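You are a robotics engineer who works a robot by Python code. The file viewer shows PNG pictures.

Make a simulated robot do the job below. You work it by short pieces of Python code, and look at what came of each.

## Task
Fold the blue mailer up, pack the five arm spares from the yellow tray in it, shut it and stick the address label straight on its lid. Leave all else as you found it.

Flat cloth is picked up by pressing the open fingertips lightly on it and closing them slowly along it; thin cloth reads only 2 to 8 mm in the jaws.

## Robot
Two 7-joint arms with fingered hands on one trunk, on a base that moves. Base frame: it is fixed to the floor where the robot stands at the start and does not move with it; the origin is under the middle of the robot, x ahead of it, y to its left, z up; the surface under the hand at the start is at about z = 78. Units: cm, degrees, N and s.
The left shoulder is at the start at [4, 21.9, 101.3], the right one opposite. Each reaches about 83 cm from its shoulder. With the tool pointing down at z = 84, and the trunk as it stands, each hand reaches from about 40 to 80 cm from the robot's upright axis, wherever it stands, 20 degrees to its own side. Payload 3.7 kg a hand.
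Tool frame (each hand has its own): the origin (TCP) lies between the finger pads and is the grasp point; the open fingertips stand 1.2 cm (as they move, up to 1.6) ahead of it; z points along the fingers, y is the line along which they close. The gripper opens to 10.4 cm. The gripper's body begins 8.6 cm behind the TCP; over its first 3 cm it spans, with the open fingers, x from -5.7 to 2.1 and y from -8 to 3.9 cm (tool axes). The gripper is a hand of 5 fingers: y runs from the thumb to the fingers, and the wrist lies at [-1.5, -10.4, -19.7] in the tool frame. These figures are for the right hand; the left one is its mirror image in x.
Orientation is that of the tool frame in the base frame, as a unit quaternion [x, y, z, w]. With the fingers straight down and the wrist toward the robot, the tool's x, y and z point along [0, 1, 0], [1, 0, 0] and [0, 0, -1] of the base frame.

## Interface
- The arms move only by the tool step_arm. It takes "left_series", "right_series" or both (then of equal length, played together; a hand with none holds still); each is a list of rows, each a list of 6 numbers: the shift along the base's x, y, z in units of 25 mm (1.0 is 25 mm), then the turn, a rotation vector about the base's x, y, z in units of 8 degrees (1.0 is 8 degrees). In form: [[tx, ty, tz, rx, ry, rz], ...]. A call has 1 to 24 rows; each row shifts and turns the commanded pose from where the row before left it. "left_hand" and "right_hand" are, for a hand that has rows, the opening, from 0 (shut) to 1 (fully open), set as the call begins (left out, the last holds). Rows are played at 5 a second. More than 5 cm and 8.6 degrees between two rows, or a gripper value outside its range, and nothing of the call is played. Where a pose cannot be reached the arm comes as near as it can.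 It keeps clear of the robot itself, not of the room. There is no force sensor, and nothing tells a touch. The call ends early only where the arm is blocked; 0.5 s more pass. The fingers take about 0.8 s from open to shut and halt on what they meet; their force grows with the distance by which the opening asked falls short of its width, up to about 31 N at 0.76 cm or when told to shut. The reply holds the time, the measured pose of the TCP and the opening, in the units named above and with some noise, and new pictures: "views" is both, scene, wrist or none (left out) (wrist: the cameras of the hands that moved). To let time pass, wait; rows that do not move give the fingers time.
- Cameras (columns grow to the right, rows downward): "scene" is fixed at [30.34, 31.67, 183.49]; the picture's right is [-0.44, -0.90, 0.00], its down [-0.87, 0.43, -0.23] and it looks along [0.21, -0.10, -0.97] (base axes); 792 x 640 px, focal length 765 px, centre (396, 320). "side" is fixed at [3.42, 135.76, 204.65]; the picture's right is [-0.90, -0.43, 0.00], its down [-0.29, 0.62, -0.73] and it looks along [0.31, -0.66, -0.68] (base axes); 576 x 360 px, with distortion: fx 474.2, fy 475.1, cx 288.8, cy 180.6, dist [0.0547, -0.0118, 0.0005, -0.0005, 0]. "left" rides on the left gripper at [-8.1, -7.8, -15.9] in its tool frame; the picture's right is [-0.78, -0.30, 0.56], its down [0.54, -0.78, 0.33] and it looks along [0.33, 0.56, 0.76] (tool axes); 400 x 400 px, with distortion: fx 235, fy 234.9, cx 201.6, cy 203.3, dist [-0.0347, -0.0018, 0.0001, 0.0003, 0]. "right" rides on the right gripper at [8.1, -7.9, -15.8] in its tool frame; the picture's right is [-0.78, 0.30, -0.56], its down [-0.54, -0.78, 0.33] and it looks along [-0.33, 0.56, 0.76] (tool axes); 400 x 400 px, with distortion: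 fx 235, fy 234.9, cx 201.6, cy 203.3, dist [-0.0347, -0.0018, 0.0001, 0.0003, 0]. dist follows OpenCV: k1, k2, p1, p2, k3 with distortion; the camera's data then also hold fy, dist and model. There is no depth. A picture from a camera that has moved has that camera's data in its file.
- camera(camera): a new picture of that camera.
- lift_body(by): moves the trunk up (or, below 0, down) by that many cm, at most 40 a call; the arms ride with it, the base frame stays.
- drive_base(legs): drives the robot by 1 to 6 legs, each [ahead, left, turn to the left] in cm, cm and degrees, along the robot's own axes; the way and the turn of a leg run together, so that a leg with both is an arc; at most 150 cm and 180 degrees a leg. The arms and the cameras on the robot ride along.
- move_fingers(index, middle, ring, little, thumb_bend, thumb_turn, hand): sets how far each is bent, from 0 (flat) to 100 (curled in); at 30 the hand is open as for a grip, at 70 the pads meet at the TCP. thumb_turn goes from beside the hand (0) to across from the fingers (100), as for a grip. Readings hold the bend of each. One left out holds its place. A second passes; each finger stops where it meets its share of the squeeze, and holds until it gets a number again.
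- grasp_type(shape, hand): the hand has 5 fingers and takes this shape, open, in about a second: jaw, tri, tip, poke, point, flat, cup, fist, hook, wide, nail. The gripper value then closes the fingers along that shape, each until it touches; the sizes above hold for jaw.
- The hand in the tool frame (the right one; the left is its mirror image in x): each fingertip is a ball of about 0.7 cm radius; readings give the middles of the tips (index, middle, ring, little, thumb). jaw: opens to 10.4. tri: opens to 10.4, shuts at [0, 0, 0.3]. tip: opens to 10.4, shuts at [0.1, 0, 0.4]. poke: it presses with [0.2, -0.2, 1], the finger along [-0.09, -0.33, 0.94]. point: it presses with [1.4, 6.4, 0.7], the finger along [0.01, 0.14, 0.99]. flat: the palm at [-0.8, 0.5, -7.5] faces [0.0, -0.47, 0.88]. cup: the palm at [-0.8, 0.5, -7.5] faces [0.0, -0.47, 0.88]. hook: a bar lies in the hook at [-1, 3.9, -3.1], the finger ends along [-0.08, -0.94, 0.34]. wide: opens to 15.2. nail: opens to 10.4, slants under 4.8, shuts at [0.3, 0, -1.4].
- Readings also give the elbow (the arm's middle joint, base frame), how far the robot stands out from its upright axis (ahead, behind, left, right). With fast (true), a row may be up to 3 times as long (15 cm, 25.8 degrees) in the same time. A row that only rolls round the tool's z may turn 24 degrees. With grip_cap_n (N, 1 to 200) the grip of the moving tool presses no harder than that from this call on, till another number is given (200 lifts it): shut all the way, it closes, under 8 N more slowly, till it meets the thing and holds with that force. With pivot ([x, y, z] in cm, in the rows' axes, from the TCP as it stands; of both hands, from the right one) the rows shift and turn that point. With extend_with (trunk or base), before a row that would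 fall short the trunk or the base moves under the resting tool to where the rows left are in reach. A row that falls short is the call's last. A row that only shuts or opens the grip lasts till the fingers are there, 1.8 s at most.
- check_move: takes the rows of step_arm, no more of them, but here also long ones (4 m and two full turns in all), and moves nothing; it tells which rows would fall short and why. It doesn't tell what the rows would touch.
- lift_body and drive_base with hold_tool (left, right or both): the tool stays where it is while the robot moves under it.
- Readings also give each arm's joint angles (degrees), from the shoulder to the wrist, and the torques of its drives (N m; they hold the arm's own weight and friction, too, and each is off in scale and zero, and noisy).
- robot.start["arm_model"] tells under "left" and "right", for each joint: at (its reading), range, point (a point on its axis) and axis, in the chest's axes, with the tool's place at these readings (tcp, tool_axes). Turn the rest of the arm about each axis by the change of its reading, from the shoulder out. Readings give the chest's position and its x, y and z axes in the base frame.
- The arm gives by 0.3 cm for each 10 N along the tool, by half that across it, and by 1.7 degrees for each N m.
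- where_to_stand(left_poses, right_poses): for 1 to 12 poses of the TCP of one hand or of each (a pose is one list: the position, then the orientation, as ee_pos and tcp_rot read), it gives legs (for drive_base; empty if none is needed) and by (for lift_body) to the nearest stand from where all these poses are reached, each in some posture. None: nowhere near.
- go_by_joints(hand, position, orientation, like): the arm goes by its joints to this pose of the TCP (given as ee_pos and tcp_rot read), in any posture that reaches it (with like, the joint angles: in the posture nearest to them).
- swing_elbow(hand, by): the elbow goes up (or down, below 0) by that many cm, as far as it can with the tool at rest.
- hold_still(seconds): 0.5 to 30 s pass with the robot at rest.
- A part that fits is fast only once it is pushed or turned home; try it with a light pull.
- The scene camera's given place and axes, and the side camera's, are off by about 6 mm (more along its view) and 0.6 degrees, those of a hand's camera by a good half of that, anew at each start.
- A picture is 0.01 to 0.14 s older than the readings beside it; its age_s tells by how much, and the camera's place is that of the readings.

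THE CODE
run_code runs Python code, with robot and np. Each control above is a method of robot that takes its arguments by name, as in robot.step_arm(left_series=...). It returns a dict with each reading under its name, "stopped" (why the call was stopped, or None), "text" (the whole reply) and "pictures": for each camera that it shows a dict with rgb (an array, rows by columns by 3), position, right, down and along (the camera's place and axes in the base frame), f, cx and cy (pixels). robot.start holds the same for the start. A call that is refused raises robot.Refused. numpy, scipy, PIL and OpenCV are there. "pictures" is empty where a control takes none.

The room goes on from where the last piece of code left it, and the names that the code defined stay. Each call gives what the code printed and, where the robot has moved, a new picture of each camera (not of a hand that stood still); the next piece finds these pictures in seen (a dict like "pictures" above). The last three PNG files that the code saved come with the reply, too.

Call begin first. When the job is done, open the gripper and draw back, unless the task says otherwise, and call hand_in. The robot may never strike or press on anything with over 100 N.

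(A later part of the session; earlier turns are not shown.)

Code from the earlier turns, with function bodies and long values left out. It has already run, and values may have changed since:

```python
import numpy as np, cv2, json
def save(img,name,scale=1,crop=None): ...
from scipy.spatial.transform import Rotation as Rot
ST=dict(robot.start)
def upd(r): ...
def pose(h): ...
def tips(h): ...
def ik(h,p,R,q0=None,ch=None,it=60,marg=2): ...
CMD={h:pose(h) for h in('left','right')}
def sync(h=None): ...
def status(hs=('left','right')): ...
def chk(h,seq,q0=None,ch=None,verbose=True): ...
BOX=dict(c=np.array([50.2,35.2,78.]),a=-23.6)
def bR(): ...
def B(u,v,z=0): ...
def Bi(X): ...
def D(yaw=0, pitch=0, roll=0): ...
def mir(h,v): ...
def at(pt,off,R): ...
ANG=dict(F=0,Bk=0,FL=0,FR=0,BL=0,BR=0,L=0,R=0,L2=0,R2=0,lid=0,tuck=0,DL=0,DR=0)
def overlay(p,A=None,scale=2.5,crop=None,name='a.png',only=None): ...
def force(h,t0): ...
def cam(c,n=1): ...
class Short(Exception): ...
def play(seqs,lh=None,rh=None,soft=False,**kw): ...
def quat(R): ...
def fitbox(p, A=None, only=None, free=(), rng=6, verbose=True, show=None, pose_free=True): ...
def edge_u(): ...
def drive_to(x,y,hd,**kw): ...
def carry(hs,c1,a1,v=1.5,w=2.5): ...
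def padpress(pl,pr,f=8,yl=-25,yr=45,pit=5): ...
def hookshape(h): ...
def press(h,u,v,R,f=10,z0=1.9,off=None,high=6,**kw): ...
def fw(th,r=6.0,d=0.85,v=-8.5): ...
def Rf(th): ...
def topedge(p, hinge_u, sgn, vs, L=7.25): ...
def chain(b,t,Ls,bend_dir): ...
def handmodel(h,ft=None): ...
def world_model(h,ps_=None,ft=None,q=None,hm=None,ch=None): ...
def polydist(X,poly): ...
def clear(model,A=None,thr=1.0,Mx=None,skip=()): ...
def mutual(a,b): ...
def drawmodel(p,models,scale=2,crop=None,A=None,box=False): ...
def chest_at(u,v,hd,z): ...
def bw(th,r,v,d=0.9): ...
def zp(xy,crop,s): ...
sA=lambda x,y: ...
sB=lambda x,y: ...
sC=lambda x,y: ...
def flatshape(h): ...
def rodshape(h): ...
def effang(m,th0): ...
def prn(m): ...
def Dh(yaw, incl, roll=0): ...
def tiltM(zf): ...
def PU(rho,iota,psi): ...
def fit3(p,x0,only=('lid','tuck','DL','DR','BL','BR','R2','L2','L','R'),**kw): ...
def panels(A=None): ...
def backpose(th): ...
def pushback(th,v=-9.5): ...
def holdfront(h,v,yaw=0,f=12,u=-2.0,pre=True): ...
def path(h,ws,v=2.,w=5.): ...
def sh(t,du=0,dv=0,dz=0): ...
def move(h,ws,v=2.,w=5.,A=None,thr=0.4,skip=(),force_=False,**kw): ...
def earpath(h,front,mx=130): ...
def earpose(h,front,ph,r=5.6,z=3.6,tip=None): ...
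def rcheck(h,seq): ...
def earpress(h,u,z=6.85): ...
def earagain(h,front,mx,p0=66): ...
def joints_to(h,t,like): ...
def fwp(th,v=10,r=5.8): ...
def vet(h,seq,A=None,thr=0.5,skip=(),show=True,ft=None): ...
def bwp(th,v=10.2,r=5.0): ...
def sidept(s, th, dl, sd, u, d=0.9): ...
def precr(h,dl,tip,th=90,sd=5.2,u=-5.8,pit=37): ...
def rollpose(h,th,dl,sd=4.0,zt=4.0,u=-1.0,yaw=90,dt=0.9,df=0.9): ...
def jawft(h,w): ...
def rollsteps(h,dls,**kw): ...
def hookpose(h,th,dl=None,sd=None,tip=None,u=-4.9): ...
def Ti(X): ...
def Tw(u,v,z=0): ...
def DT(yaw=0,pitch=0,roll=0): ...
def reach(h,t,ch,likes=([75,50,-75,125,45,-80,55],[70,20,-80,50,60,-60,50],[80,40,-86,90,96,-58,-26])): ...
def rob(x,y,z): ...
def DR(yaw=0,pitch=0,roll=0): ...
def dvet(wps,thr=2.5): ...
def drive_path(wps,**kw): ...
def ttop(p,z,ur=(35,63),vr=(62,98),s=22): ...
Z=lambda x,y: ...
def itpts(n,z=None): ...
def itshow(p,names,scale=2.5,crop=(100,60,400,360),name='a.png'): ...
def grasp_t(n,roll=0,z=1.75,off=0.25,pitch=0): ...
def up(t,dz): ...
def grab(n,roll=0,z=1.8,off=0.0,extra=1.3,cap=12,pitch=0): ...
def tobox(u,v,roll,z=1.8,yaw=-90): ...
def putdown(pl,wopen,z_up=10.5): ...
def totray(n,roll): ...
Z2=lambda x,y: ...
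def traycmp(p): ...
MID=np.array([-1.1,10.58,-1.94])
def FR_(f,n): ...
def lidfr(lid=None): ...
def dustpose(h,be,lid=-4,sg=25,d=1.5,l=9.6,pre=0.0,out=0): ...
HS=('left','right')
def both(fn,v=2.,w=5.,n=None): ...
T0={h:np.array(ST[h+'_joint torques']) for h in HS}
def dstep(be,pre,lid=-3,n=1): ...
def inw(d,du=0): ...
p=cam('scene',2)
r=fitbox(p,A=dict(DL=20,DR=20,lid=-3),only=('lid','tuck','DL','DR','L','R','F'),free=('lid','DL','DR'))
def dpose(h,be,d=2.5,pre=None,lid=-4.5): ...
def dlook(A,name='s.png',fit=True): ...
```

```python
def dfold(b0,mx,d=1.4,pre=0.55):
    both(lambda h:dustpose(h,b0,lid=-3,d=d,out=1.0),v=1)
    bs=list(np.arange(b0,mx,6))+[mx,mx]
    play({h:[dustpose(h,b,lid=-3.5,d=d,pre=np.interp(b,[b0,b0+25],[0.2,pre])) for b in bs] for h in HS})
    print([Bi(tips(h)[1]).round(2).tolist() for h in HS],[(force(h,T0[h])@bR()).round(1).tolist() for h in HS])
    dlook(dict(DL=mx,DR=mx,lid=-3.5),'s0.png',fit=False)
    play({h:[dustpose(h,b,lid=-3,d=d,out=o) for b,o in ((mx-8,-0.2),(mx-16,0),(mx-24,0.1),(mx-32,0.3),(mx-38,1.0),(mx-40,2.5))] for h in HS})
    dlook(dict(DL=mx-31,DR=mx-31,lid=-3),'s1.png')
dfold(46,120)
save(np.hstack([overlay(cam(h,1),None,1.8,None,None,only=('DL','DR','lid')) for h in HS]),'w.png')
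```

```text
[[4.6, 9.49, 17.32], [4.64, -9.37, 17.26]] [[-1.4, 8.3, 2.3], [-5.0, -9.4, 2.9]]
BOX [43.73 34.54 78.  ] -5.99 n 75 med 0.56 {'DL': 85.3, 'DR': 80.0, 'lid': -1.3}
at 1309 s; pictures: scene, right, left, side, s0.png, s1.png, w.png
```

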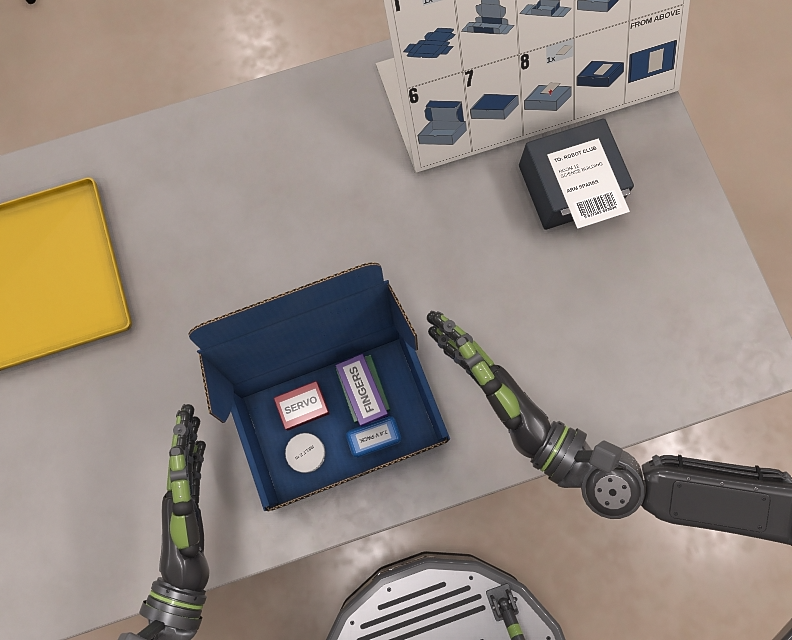

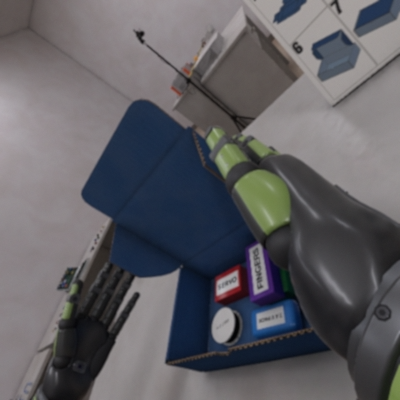

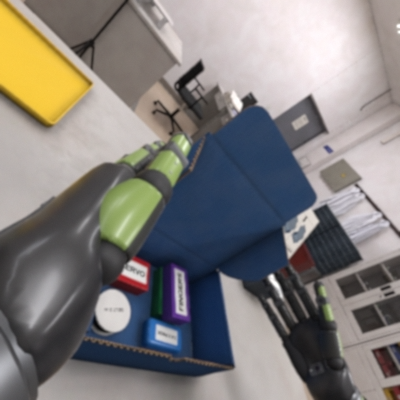

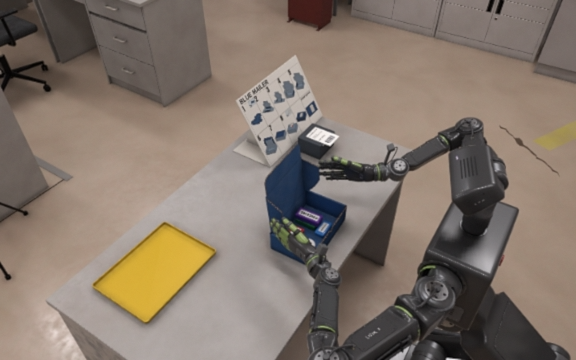

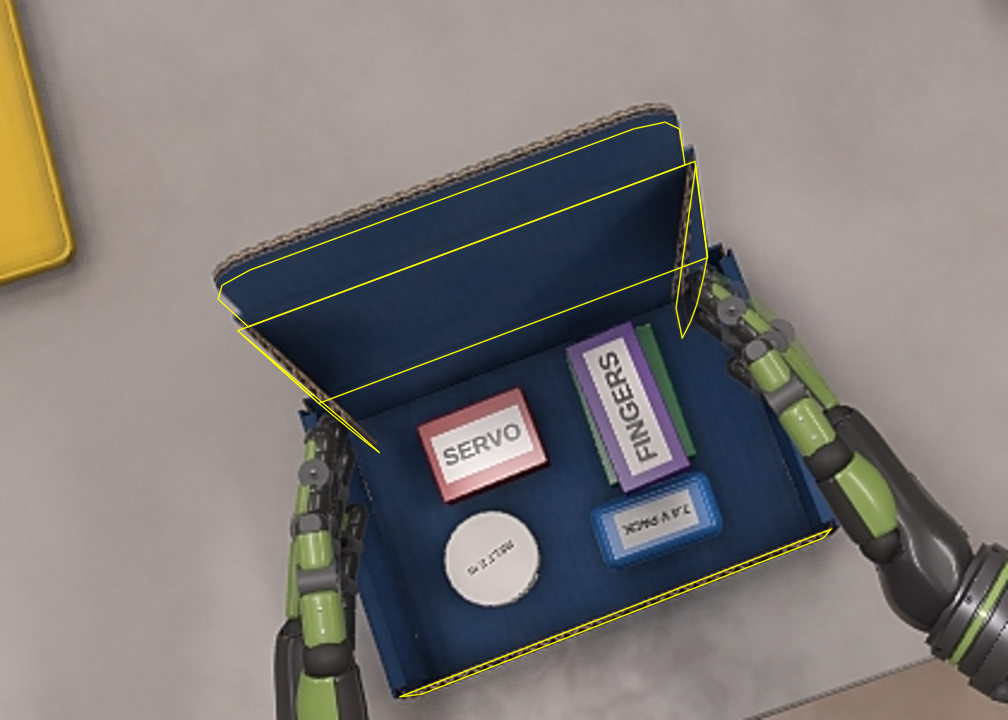

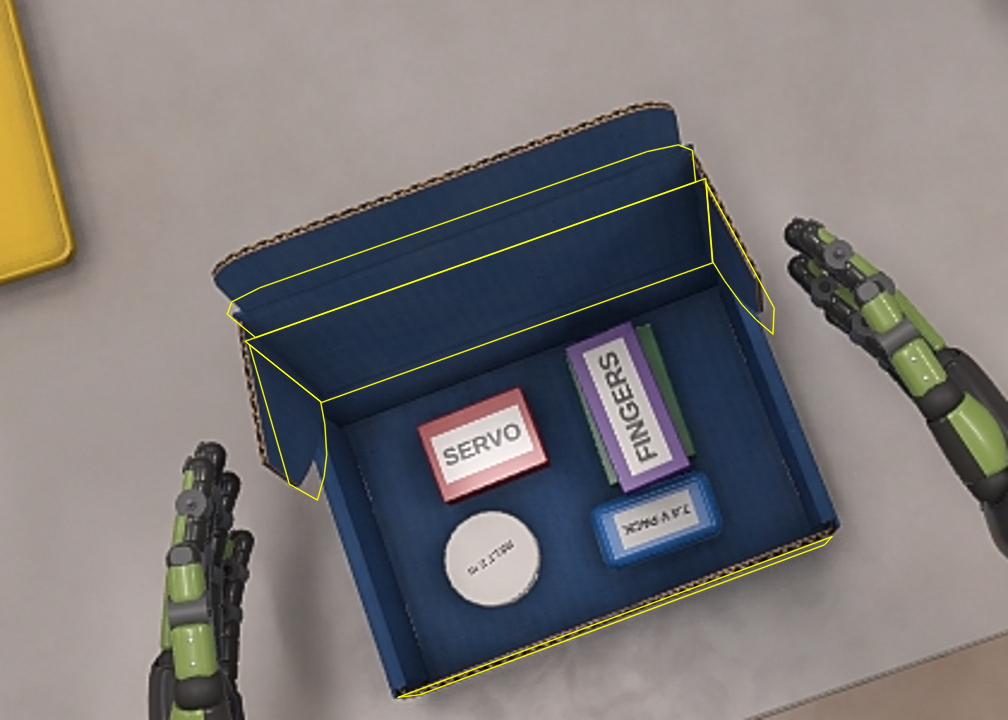

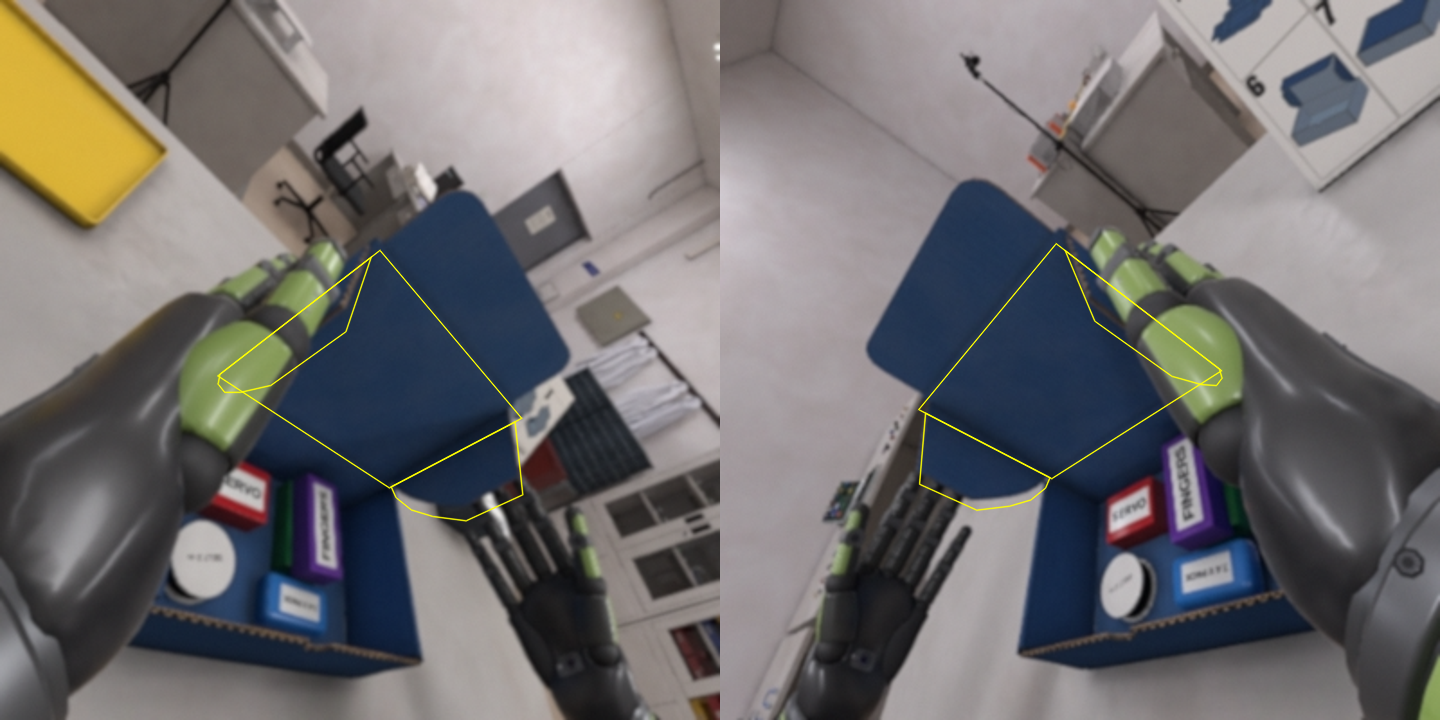

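```python
BOX['c']=np.array([43.92,34.55,78.]); BOX['a']=-5.06
p=dlook(dict(DL=80,DR=82,lid=-7),'s1.png')
save(np.hstack([overlay(cam(h,1),None,1.8,None,None,only=('DL','DR','lid')) for h in HS]),'w.png')
```

```text
BOX [43.77 34.57 78.  ] -5.54 n 138 med 0.37 {'DL': 80.0, 'DR': 82.2, 'lid': -6.0}
at 1309 s; pictures: s1.png, w.png
```

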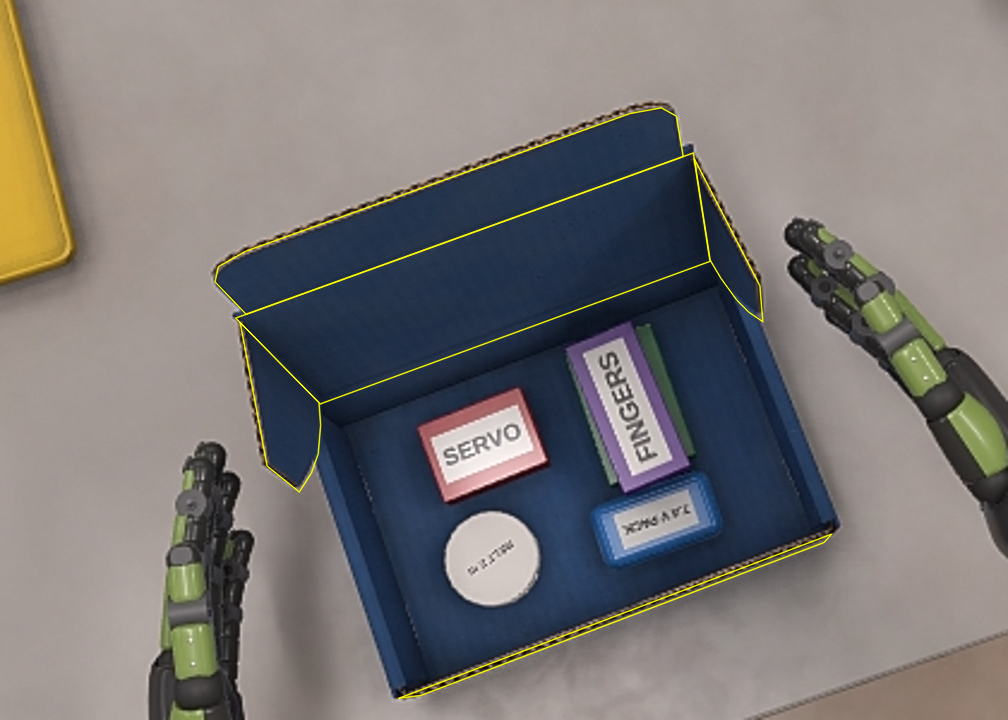

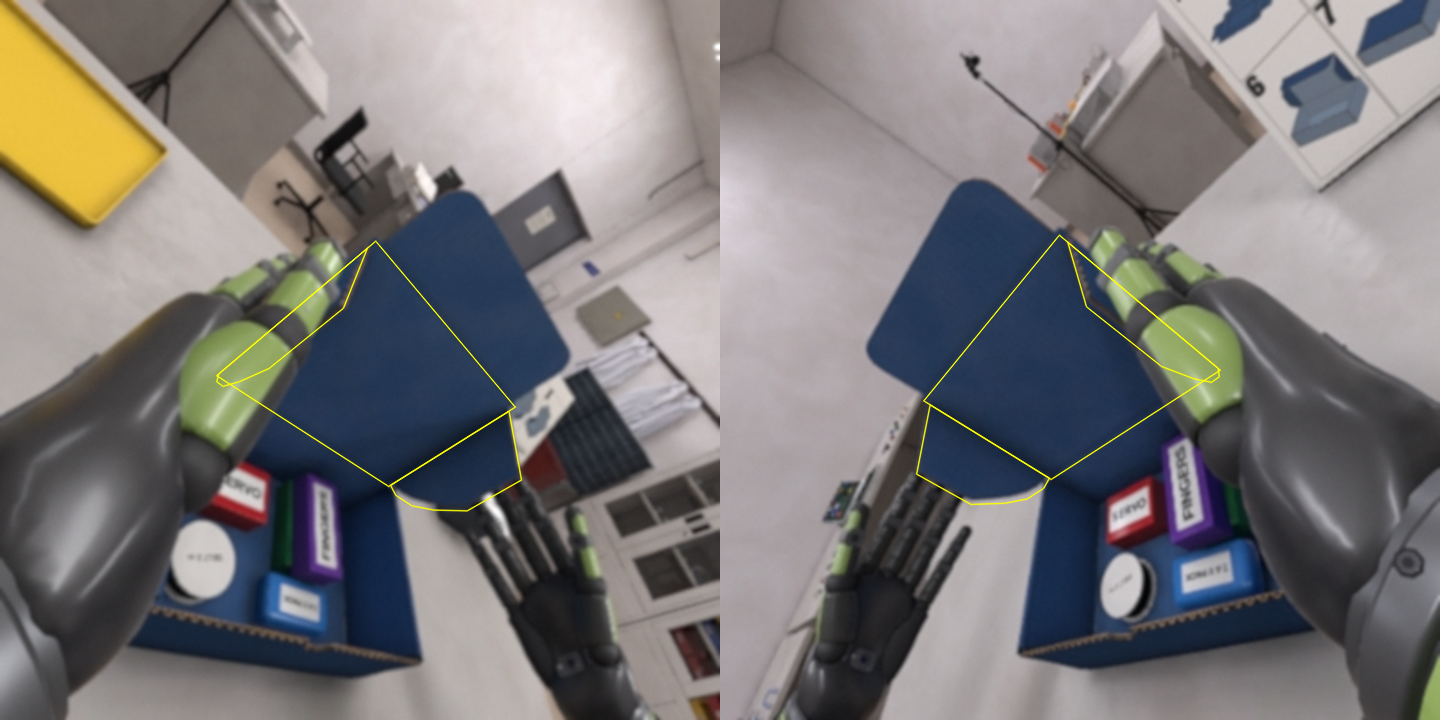

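```python
def dfold(b0,mx,d=1.7,pre=0.55,lid=-5,rest=92):
    both(lambda h:dustpose(h,b0,lid=lid,d=d,out=1.0),v=1)
    bs=list(np.arange(b0,mx,5))+[mx,mx]
    play({h:[dustpose(h,b,lid=lid,d=d,pre=np.interp(b,[b0,b0+25],[0.1,pre])) for b in bs] for h in HS})
    print([Bi(tips(h)[1]).round(2).tolist() for h in HS],[Bi(CMD[h][0]+CMD[h][1]@mir(h,MID)).round(2).tolist() for h in HS],[(force(h,T0[h])@bR()).round(1).tolist() for h in HS])
    dlook(dict(DL=mx,DR=mx,lid=lid),'s0.png',fit=False)
    play({h:[dustpose(h,b,lid=lid,d=d,out=o) for b,o in ((mx-8,-0.2),(mx-16,0),(mx-24,0.1),(mx-32,0.1),(mx-40,0.3),(mx-46,1.0),(mx-48,2.5))] for h in HS})
    dlook(dict(DL=rest,DR=rest,lid=-7),'s1.png')
dfold(80,134)
save(np.hstack([overlay(cam(h,1),None,1.8,None,None,only=('DL','DR','lid')) for h in HS]),'w.png')
```

```text
[[5.63, 8.88, 17.42], [5.91, -9.14, 17.63]] [[5.54, 8.7, 17.32], [5.54, -8.7, 17.32]] [[-2.0, 7.9, 2.4], [-4.3, -10.6, 1.9]]
BOX [43.72 34.55 78.  ] -5.37 n 136 med 0.37 {'DL': 89.7, 'DR': 91.5, 'lid': -6.3}
at 1315 s; pictures: scene, right, left, side, s0.png, s1.png, w.png
```

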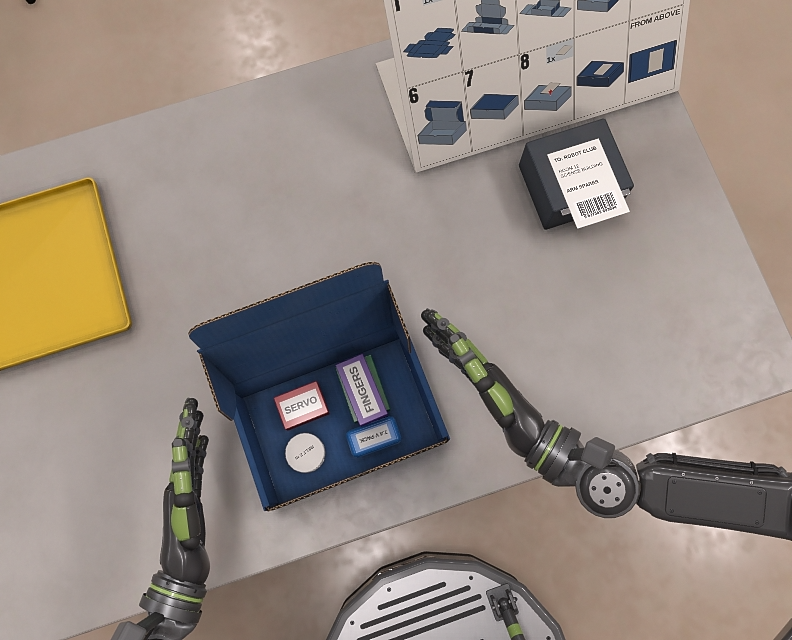

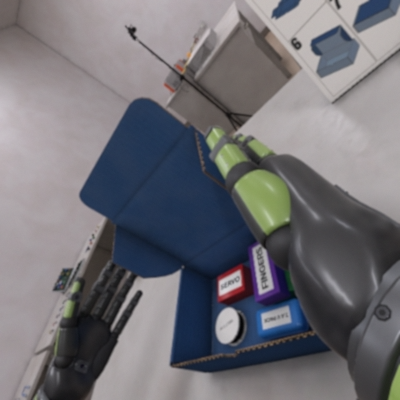

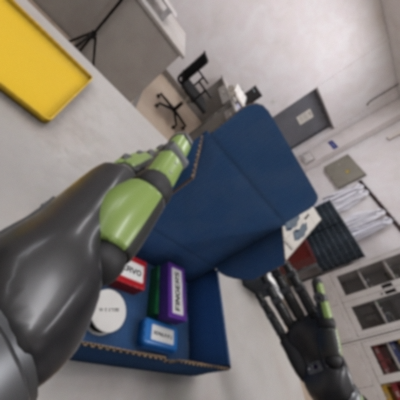

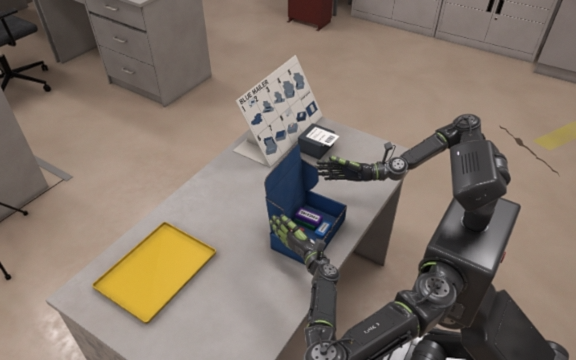

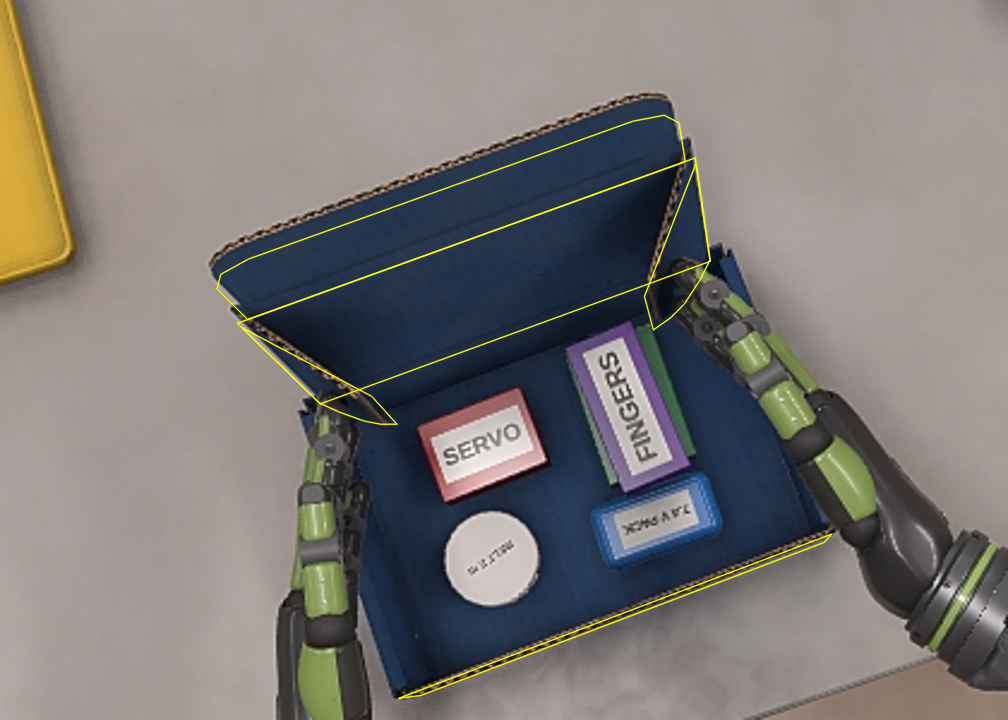

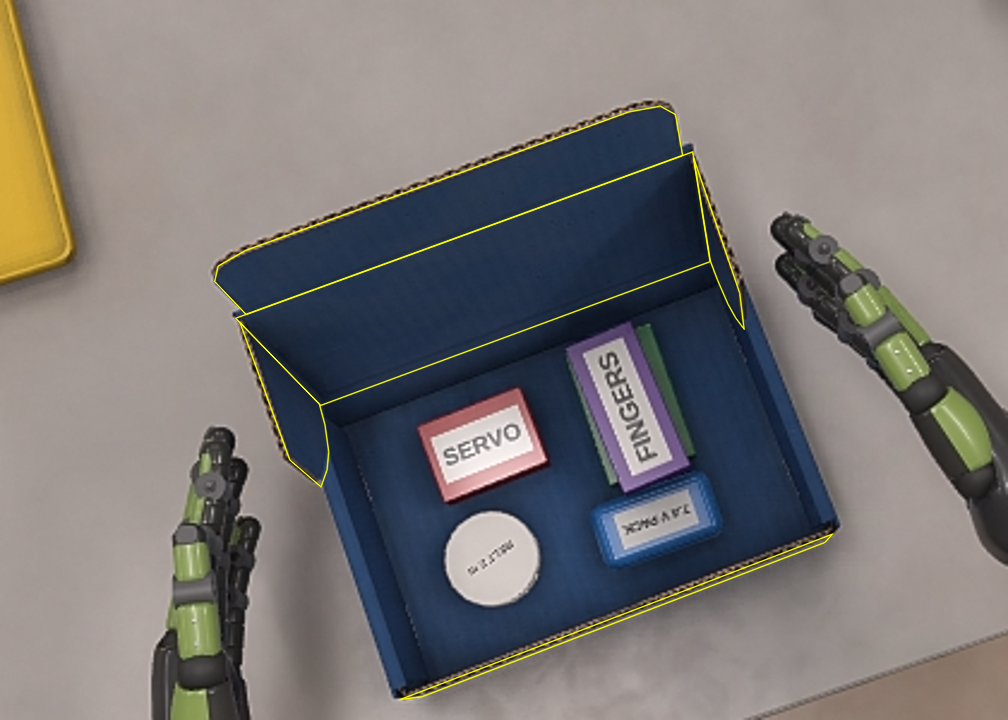

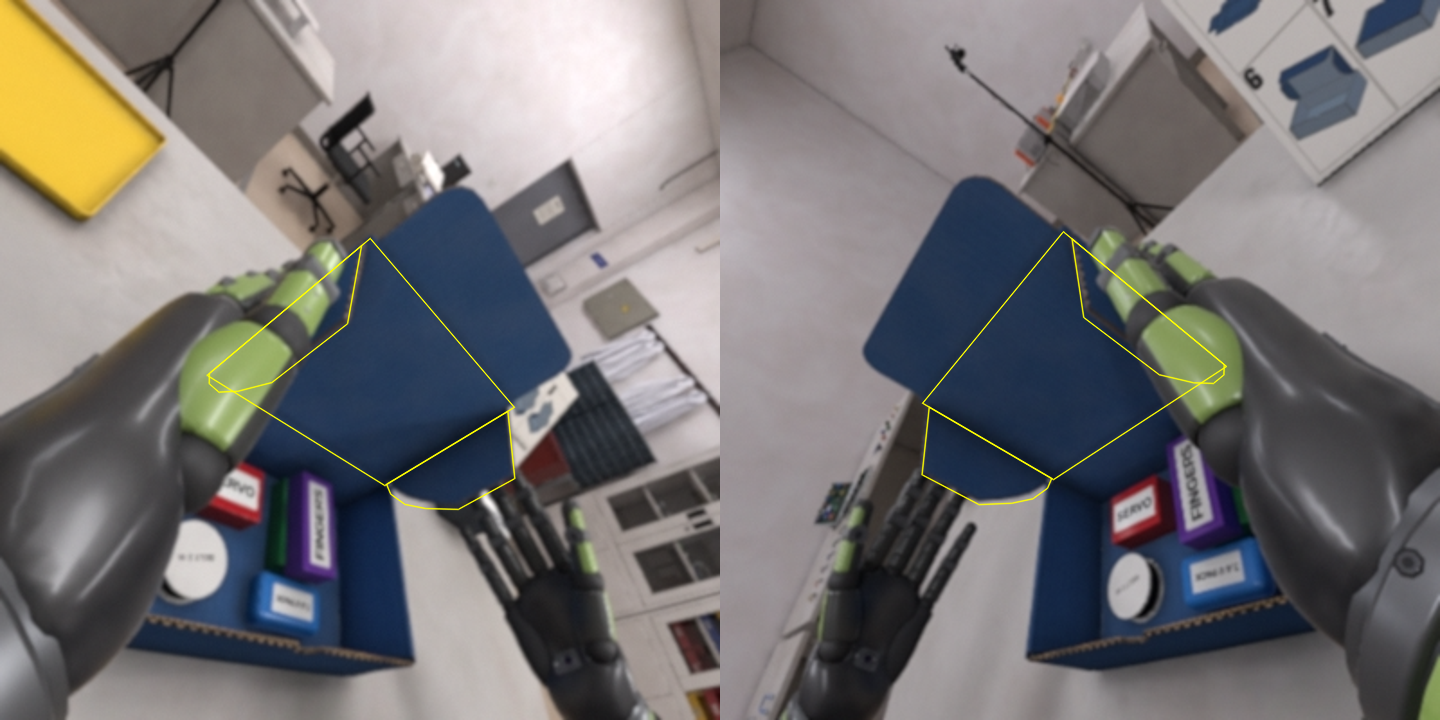

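```python
dfold(88,140,d=1.8,lid=-5.5,rest=95)
both(lambda h:sh(CMD[h],-8,6*(1 if h=='left' else -1),2),v=2.5)
p=dlook(dict(DL=ANG['DL'],DR=ANG['DR'],lid=ANG['lid']),'s1.png')
```

```text
[[5.81, 8.21, 17.28], [5.92, -8.24, 17.42]] [[5.97, 8.5, 17.3], [5.97, -8.5, 17.3]] [[-1.0, 5.9, 1.4], [-4.6, -10.0, 2.2]]
BOX [43.73 34.55 78.  ] -5.40 n 156 med 0.46 {'DL': 96.0, 'DR': 87.6, 'lid': -7.7}
EXTRA {'left hand out of reach, approached as far as the arm can': 'row 4 (row 4: joint 4 at its end (1 is at the shoulder); short by 0.6 cm and 0.0 degrees)'}
STOPPED None
left p [35.61 49.27 98.94] err [ 1.88 -1.79 -0.55] 0.1deg w 0.01 q [ 100   86 -115  144  157   23   17]
right p [32.78 21.17 99.07] err [ 1.95  0.97 -0.42] 0.2deg w 0.0 q [  94   86 -108  140  154   16   21]
Traceback (most recent call last):
  File "code158", line 2, in <module>
    both(lambda h:sh(CMD[h],-8,6*(1 if h=='left' else -1),2),v=2.5)
    ~~~~^^^^^^^^^^^^^^^^^^^^^^^^^^^^^^^^^^^^^^^^^^^^^^^^^^^^^^^^^^^
  File "code149", line 3, in both
    return go(left=fn('left'),right=fn('right'),v=v,w=w,n=n)
  File "code4", line 41, in go
    return play({h:interp(CMD[h],t,n) for h,t in T.items()},**kw)
  File "code17", line 21, in play
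    if not soft: raise Short()
                 ^^^^^^^^^^^^^
Short
at 1323 s; pictures: scene, right, left, side, s0.png, s1.png
```

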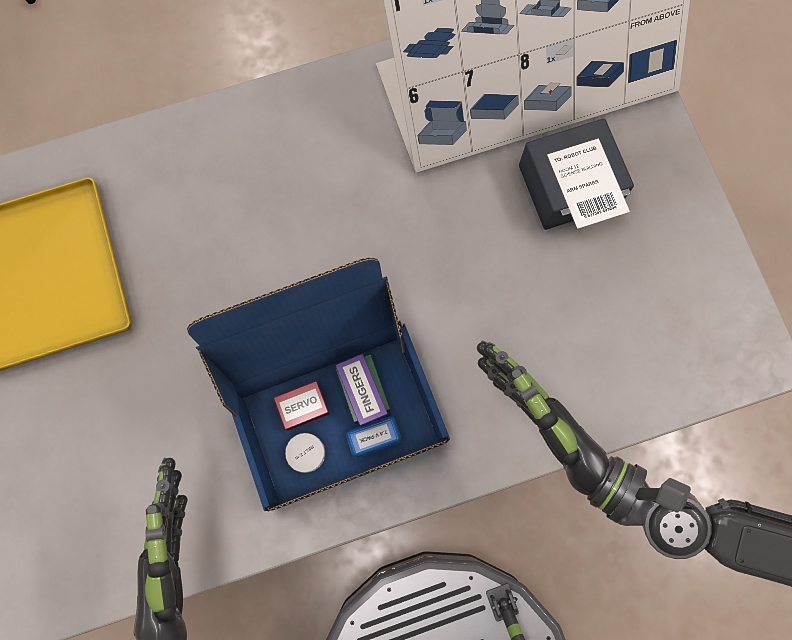

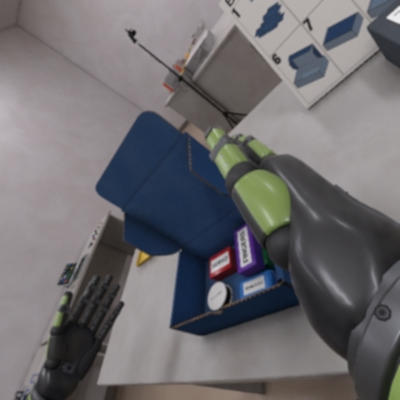

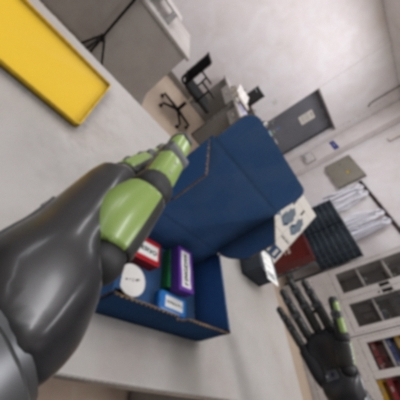

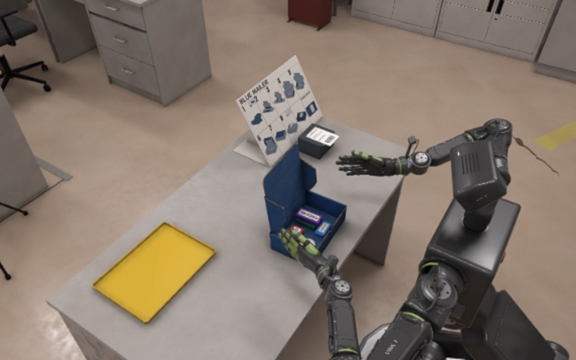

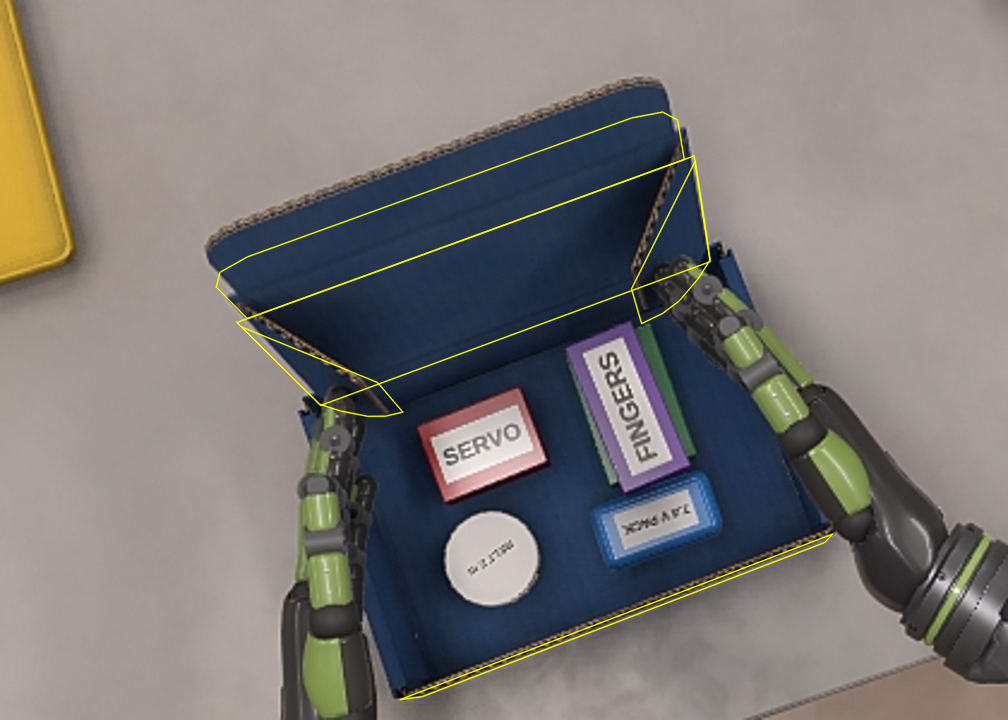

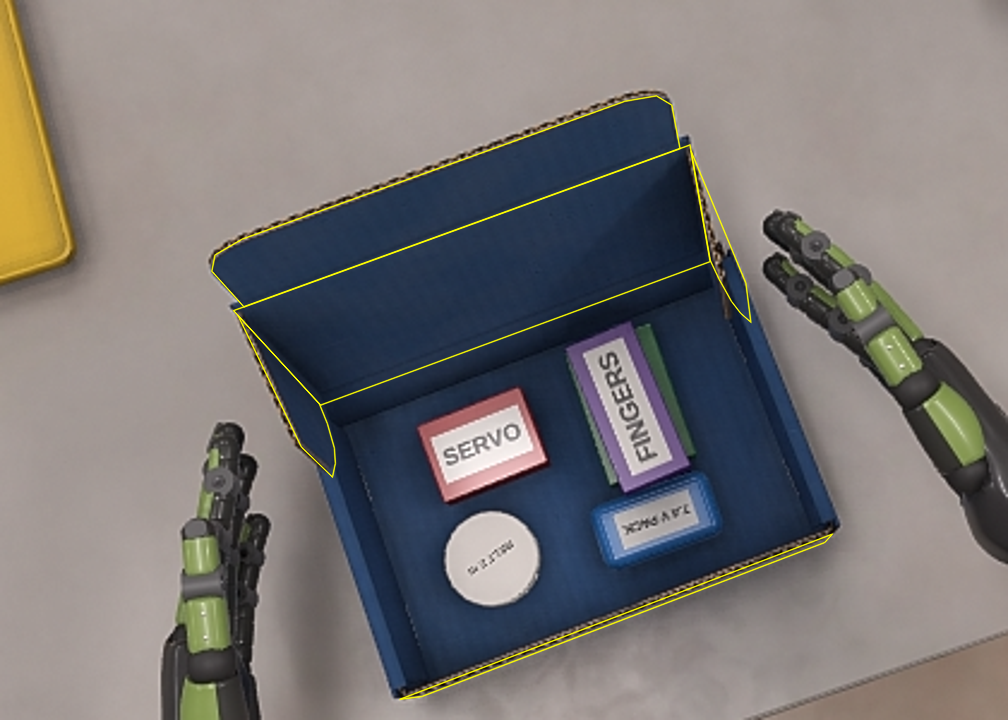

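```python
p=dlook(dict(DL=96,DR=99,lid=-7.7),'s1.png'); ANG['DR']=max(ANG['DR'],98)
x0,y0,h0=ST['robot x, y, heading']; drive_path([(*B(-56,0)[:2],h0),(*B(-56,0)[:2],BOX['a']-10)])
rodshape('left'); LT=np.array(ST['left_fingertips'][0])
def tuckpose(be,lid=None,sg=18,d=1.8,v=-3.5,yaw=8,pre=0.,out=0.):
    Hh,e,o=lidfr(lid); b,g=np.radians([be,sg]); r=e*np.cos(b)-o*np.sin(b); n=o*np.cos(b)+e*np.sin(b); f=o*np.cos(g)-e*np.sin(g); m=o*np.sin(g)+e*np.cos(g); c=Hh+e*15.45+[0,v,0]; ps=be-(90-sg)
    T=c+6.65*r+0.15*n+0.8*m+d*f if ps<0 else c+(6.65-d-0.72*np.radians(ps))*r+(0.87+0.08*max(0,1-ps/16))*n
    Rm=Rot.from_rotvec(m*np.radians(yaw)).as_matrix()
    return at(B(*(T+(out-pre)*m)),MID,FR_(Rm@f,-m))
def proppose(lid=None,l=13.6,v=2.5,yaw=-28,inc=10,out=0):
    Hh,e,o=lidfr(lid); y,i=np.radians([yaw,inc]); f=np.array([np.cos(y)*np.cos(i),np.sin(y)*np.cos(i),np.sin(i)])
    return at(B(*(Hh+e*l+[0,v,0]-o*0.87-f*out)),LT,FR_(f,[0,0,-1]))
mL=world_model('left',proppose(),q=ik('left',*proppose())[0]); vet('left',path('left',[proppose(out=9),proppose()]),dict(tuck=103),1.0)
for be in (0,50,103):
    t=tuckpose(be); vet('right',[t],dict(tuck=be),0.5); print('mutual',mutual(mL,world_model('right',t,q=ik('right',*t)[0])),Bi(t[0]+t[1]@MID))
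status()
```

```text
BOX [43.72 34.56 78.  ] -5.39 n 154 med 0.43 {'DL': 96.2, 'DR': 98.7, 'lid': -7.7}
drive {} printer 24.3
stand [-12.11, 40.0, -6.6] None
stand [-12.01, 40.05, -15.6] None
left [7.0, 100.0, 100.0, 99.0, 100.0, 87.0] [[-1.15, 8.82, -1.45], [1.01, -0.7, -5.71], [2.45, -1.04, -6.23], [3.66, -1.07, -6.46], [-1.92, 2.97, -2.43]]
vet left ik 0.02  {'tuck:index2': -0.3, 'tuck:index3': 0.1, 'DL:ring1': -0.5, 'DL:ring2': -0.4, 'DL:little1': -0.8, 'DL:little2': -0.9, 'tuck:index1': -0.4, 'DL:middle1': 0.9, 'DL:ring3': -0.3, 'DL:little3': -0.8, 'DL:middle2': 1.0, 'lid:index3': -0.0, 'DL:palm': 0.1, 'tuck:middle1': 0.9} other (30.7, 'camera', 'ring3') printer 41.9
vet right ik 4.53 [ 139.   -4. -146.   72.  164.  -24.   11.] {'tuck:ring2': -0.4, 'tuck:ring3': -0.3, 'tuck:middle2': -0.0, 'tuck:little3': -0.0, 'tuck:index3': 0.1, 'tuck:middle3': 0.1} other (14.8, 'camera', 'thumb2') printer 36.2
right hand would fall short: row 1 (row 1: joint 3, 5 at its end (1 is at the shoulder); short by 21.4 cm and 68.0 degrees; another posture of the arm reaches the last pose; with extend_with the robot looks for a place from which the rows are in reach)
right fingertips at the last pose, as now bent (base frame): [[55.9, 32.0, 107.7], [56.9, 29.7, 107.3], [55.9, 27.5, 106.9], [53.7, 25.2, 107.8], [51.4, 34.6, 109.0]]
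mutual (8.3, 'index2', 'thumb3') [13.54 -3.5  29.13]
vet right ik 5.17 [ 146.   -2. -146.   87.  164.  -18.   14.] {'tuck:ring3': -0.4, 'tuck:ring2': -0.3, 'tuck:middle2': 0.1, 'tuck:index3': 0.1, 'tuck:middle3': 0.1, 'tuck:little3': 0.1} other (11.9, 'thumb2', 'index3') printer 36.0
right hand would fall short: row 1 (row 1: joint 3, 5 at its end (1 is at the shoulder); short by 19.0 cm and 71.0 degrees; another posture of the arm reaches the last pose; with extend_with the robot looks for a place from which the rows are in reach)
right fingertips at the last pose, as now bent (base frame): [[50.5, 32.5, 106.2], [51.5, 30.2, 105.8], [50.5, 28.0, 105.4], [48.3, 25.7, 106.4], [46.0, 35.1, 107.6]]
mutual (6.8, 'index2', 'index3') [ 8.11 -3.5  27.67]
vet right ik 6.26 [ 144.    0. -146.   94.  164.  -11.   11.] {'tuck:ring3': -0.3, 'tuck:middle3': 0.1} other (8.7, 'thumb2', 'index3') printer 34.2
right hand would fall short: row 1 (row 1: joint 3, 5 at its end (1 is at the shoulder); short by 17.1 cm and 68.0 degrees; another posture of the arm reaches the last pose; with extend_with the robot looks for a place from which the rows are in reach)
right fingertips at the last pose, as now bent (base frame): [[48.3, 32.7, 101.8], [49.3, 30.5, 101.4], [48.3, 28.2, 101.0], [46.1, 25.9, 101.9], [43.8, 35.3, 103.1]]
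mutual (4.6, 'index2', 'index3') [ 5.9 -3.5 23.2]
left p [30.87 42.46 98.92] err [-0.01  0.    0.  ] 0.2deg w 4.38 q [ 100   86 -115  144  157   23   17]
right p [23.63 15.22 98.96] err [ 0.01  0.   -0.01] 0.0deg w 0.0 q [  94   86 -108  140  154   16   20]
at 1329 s; pictures: scene, right, left, side, s1.png
```

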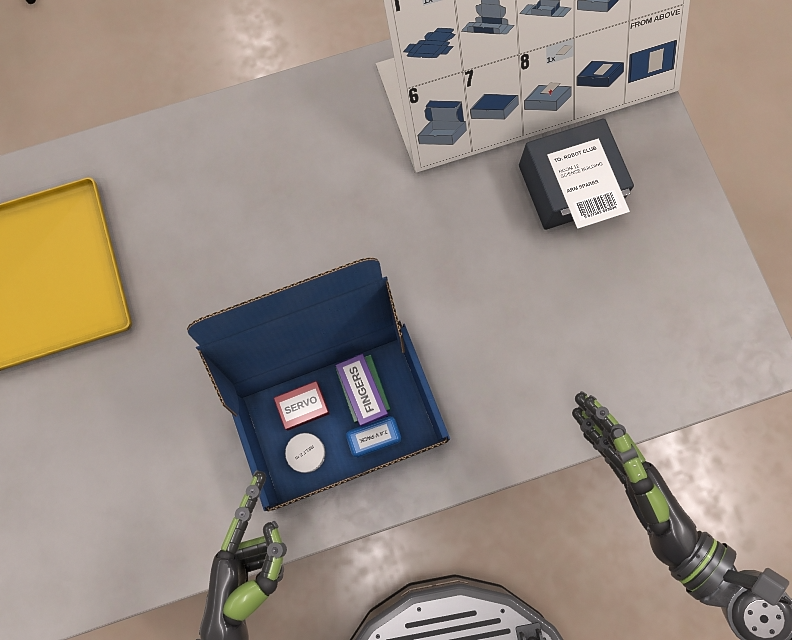

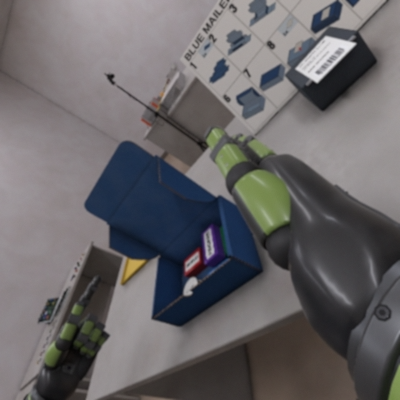

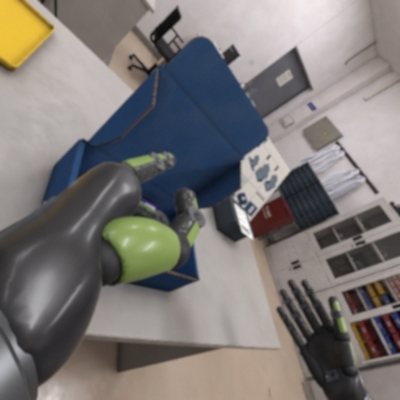

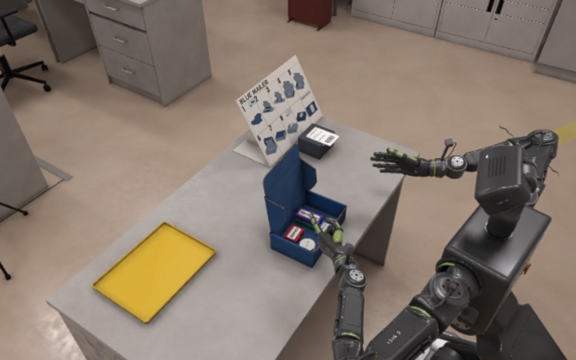

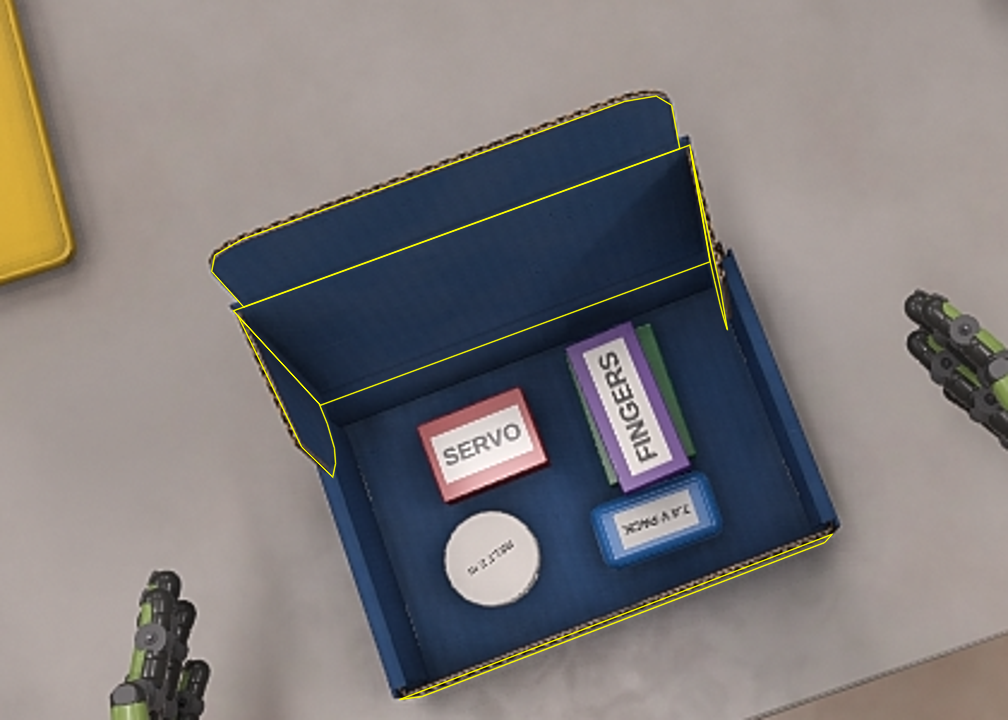

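```python
upd(robot.hold_still(seconds=0.5)); LT=np.array(ST['left_fingertips'][0]); print(LT)
def proppose(lid=None,l=13.1,v=1.5,yaw=-25,inc=14,out=0):
    Hh,e,o=lidfr(lid); y,i=np.radians([yaw,inc]); f=np.array([np.cos(y)*np.cos(i),np.sin(y)*np.cos(i),np.sin(i)])
    return at(B(*(Hh+e*l+[0,v,0]-o*0.87-f*out)),LT,FR_(f,[np.sin(y),-np.cos(y),0]))
sL=path('left',[proppose(out=9),proppose()]); vet('left',sL,dict(tuck=103),1.0); qL=chk('left',sL)[0]; mL=world_model('left',proppose(),q=qL)
wR=[(B(-12,-22,22),D(25,20)),(B(-6,-14,33),D(15,22)),sh(tuckpose(0,out=5),-5,0,0),tuckpose(0,out=1)]
sR=path('right',wR,2.5,6); vet('right',sR,None,0.5); qR=chk('right',sR)[0]
for be in (0,50,103):
    t=tuckpose(be); q,e=ik('right',*t,qR); m=world_model('right',t,q=q); print(q.round(),'%.2f'%e,clear(m,dict(tuck=be),0.5),'mutual',mutual(mL,m))
```

```text
[-0.97  8.79 -1.56]
vet left ik 0.01  {'lid:index3': 0.0, 'lid:index2': 0.8} other (28.4, 'middle2', 'ring3') printer 40.0
left max err 0.01 q [  82.   47. -110.  107.  125.   51.   42.]
vet right ik 2.97 [ 142.   64. -146.  122.  164.   -4.  -21.] {'tuck:ring2': 0.4, 'tuck:ring3': 0.5} other (15.6, 'camera', 'thumb2') printer 25.5
right hand would fall short: row 2, 3, 4, 5, 6, 7, 8, 9, 10, 11, 12, 13, 14, 15 (row 2: joint 3, 5 at its end (1 is at the shoulder); short by 0.4 cm and 6.0 degrees; another posture of the arm reaches the last pose; with extend_with the robot looks for a place from which the rows are in reach)
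right fingertips at the last pose, as now bent (base frame): [[56.3, 32.0, 108.6], [57.4, 29.7, 108.2], [56.4, 27.5, 107.8], [54.1, 25.2, 108.7], [51.8, 34.5, 109.9]]
right max err 3.16 q [ 134.    2. -129.   77.  101.  -36.   62.]
[ 135.    2. -130.   79.   99.  -35.   65.] 0.00 {'tuck:ring2': -0.4, 'tuck:ring3': -0.3, 'tuck:middle2': -0.0, 'tuck:little3': -0.0, 'tuck:index3': 0.1, 'tuck:middle3': 0.1} mutual (8.7, 'index3', 'index3')
[ 143.    2. -134.   95.   91.  -30.   82.] 0.00 {'tuck:ring3': -0.4, 'tuck:ring2': -0.3, 'tuck:middle2': 0.1, 'tuck:index3': 0.1, 'tuck:middle3': 0.1, 'tuck:little3': 0.1} mutual (7.2, 'index3', 'index3')
[ 145.   -1. -139.  103.   75.  -26.  103.] 0.00 {'tuck:ring3': -0.3, 'tuck:middle3': 0.1} mutual (2.9, 'thumb3', 'index3')
at 1329 s; pictures: scene, side
```

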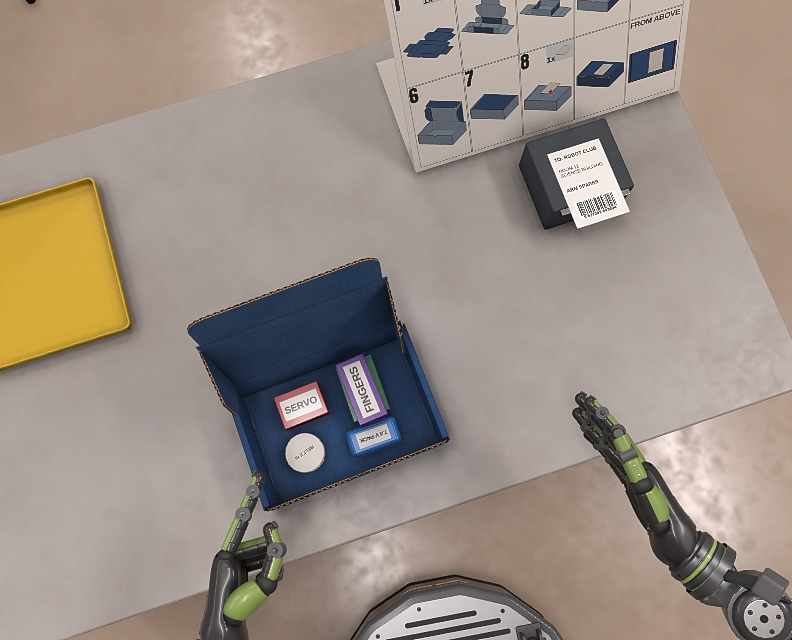

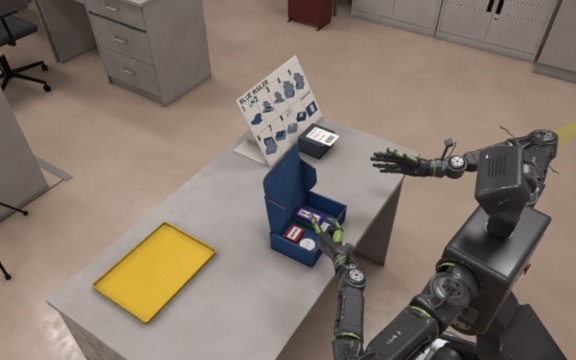

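```python
upd(robot.lift_body(by=7)); sync(); upd(robot.move_fingers(index=0,hand='left')); print(ST['left_bend'],ST['left_fingertips'][0],Bi(pose('right')[0]),Bi(pose('left')[0]))
for y in (50,65,80):
    yy=np.radians(y); R1=FR_([np.cos(yy),np.sin(yy),-0.2],[-np.sin(yy),np.cos(yy),0])
    wR=[(B(-14,-22,26),R1),(B(-10,-22,28),D(50,15)),(B(-6,-14,34),D(15,22)),sh(tuckpose(0,out=5),-5,0,0),tuckpose(0,out=1.5)]
    sR=path('right',wR,2.5,6); print(y,len(sR)); ok=vet('right',sR,None,0.5); chk('right',sR); print(rcheck('right',sR))
```

```text
[0.0, 100.0, 100.0, 99.0, 100.0, 87.0] [-1.17, 9.63, -2.53] [-18.07 -21.34  28.09] [-13.57   6.83  27.94]
50 36
vet right ik 0.01  {} other (10.2, 'camera', 'thumb2') printer 24.8
right max err 0.01 q [ 94.  11. -79.  81.  52. -69.  58.]
True
65 38
vet right ik 0.02  {} other (10.2, 'camera', 'thumb2') printer 24.8
right max err 0.02 q [ 90.  10. -74.  81.  49. -72.  55.]
True
80 40
vet right ik 0.02  {} other (10.2, 'camera', 'thumb2') printer 24.8
right max err 0.02 q [ 89.   9. -72.  81.  48. -73.  55.]
True
at 1332 s; pictures: scene, right, left, side
```

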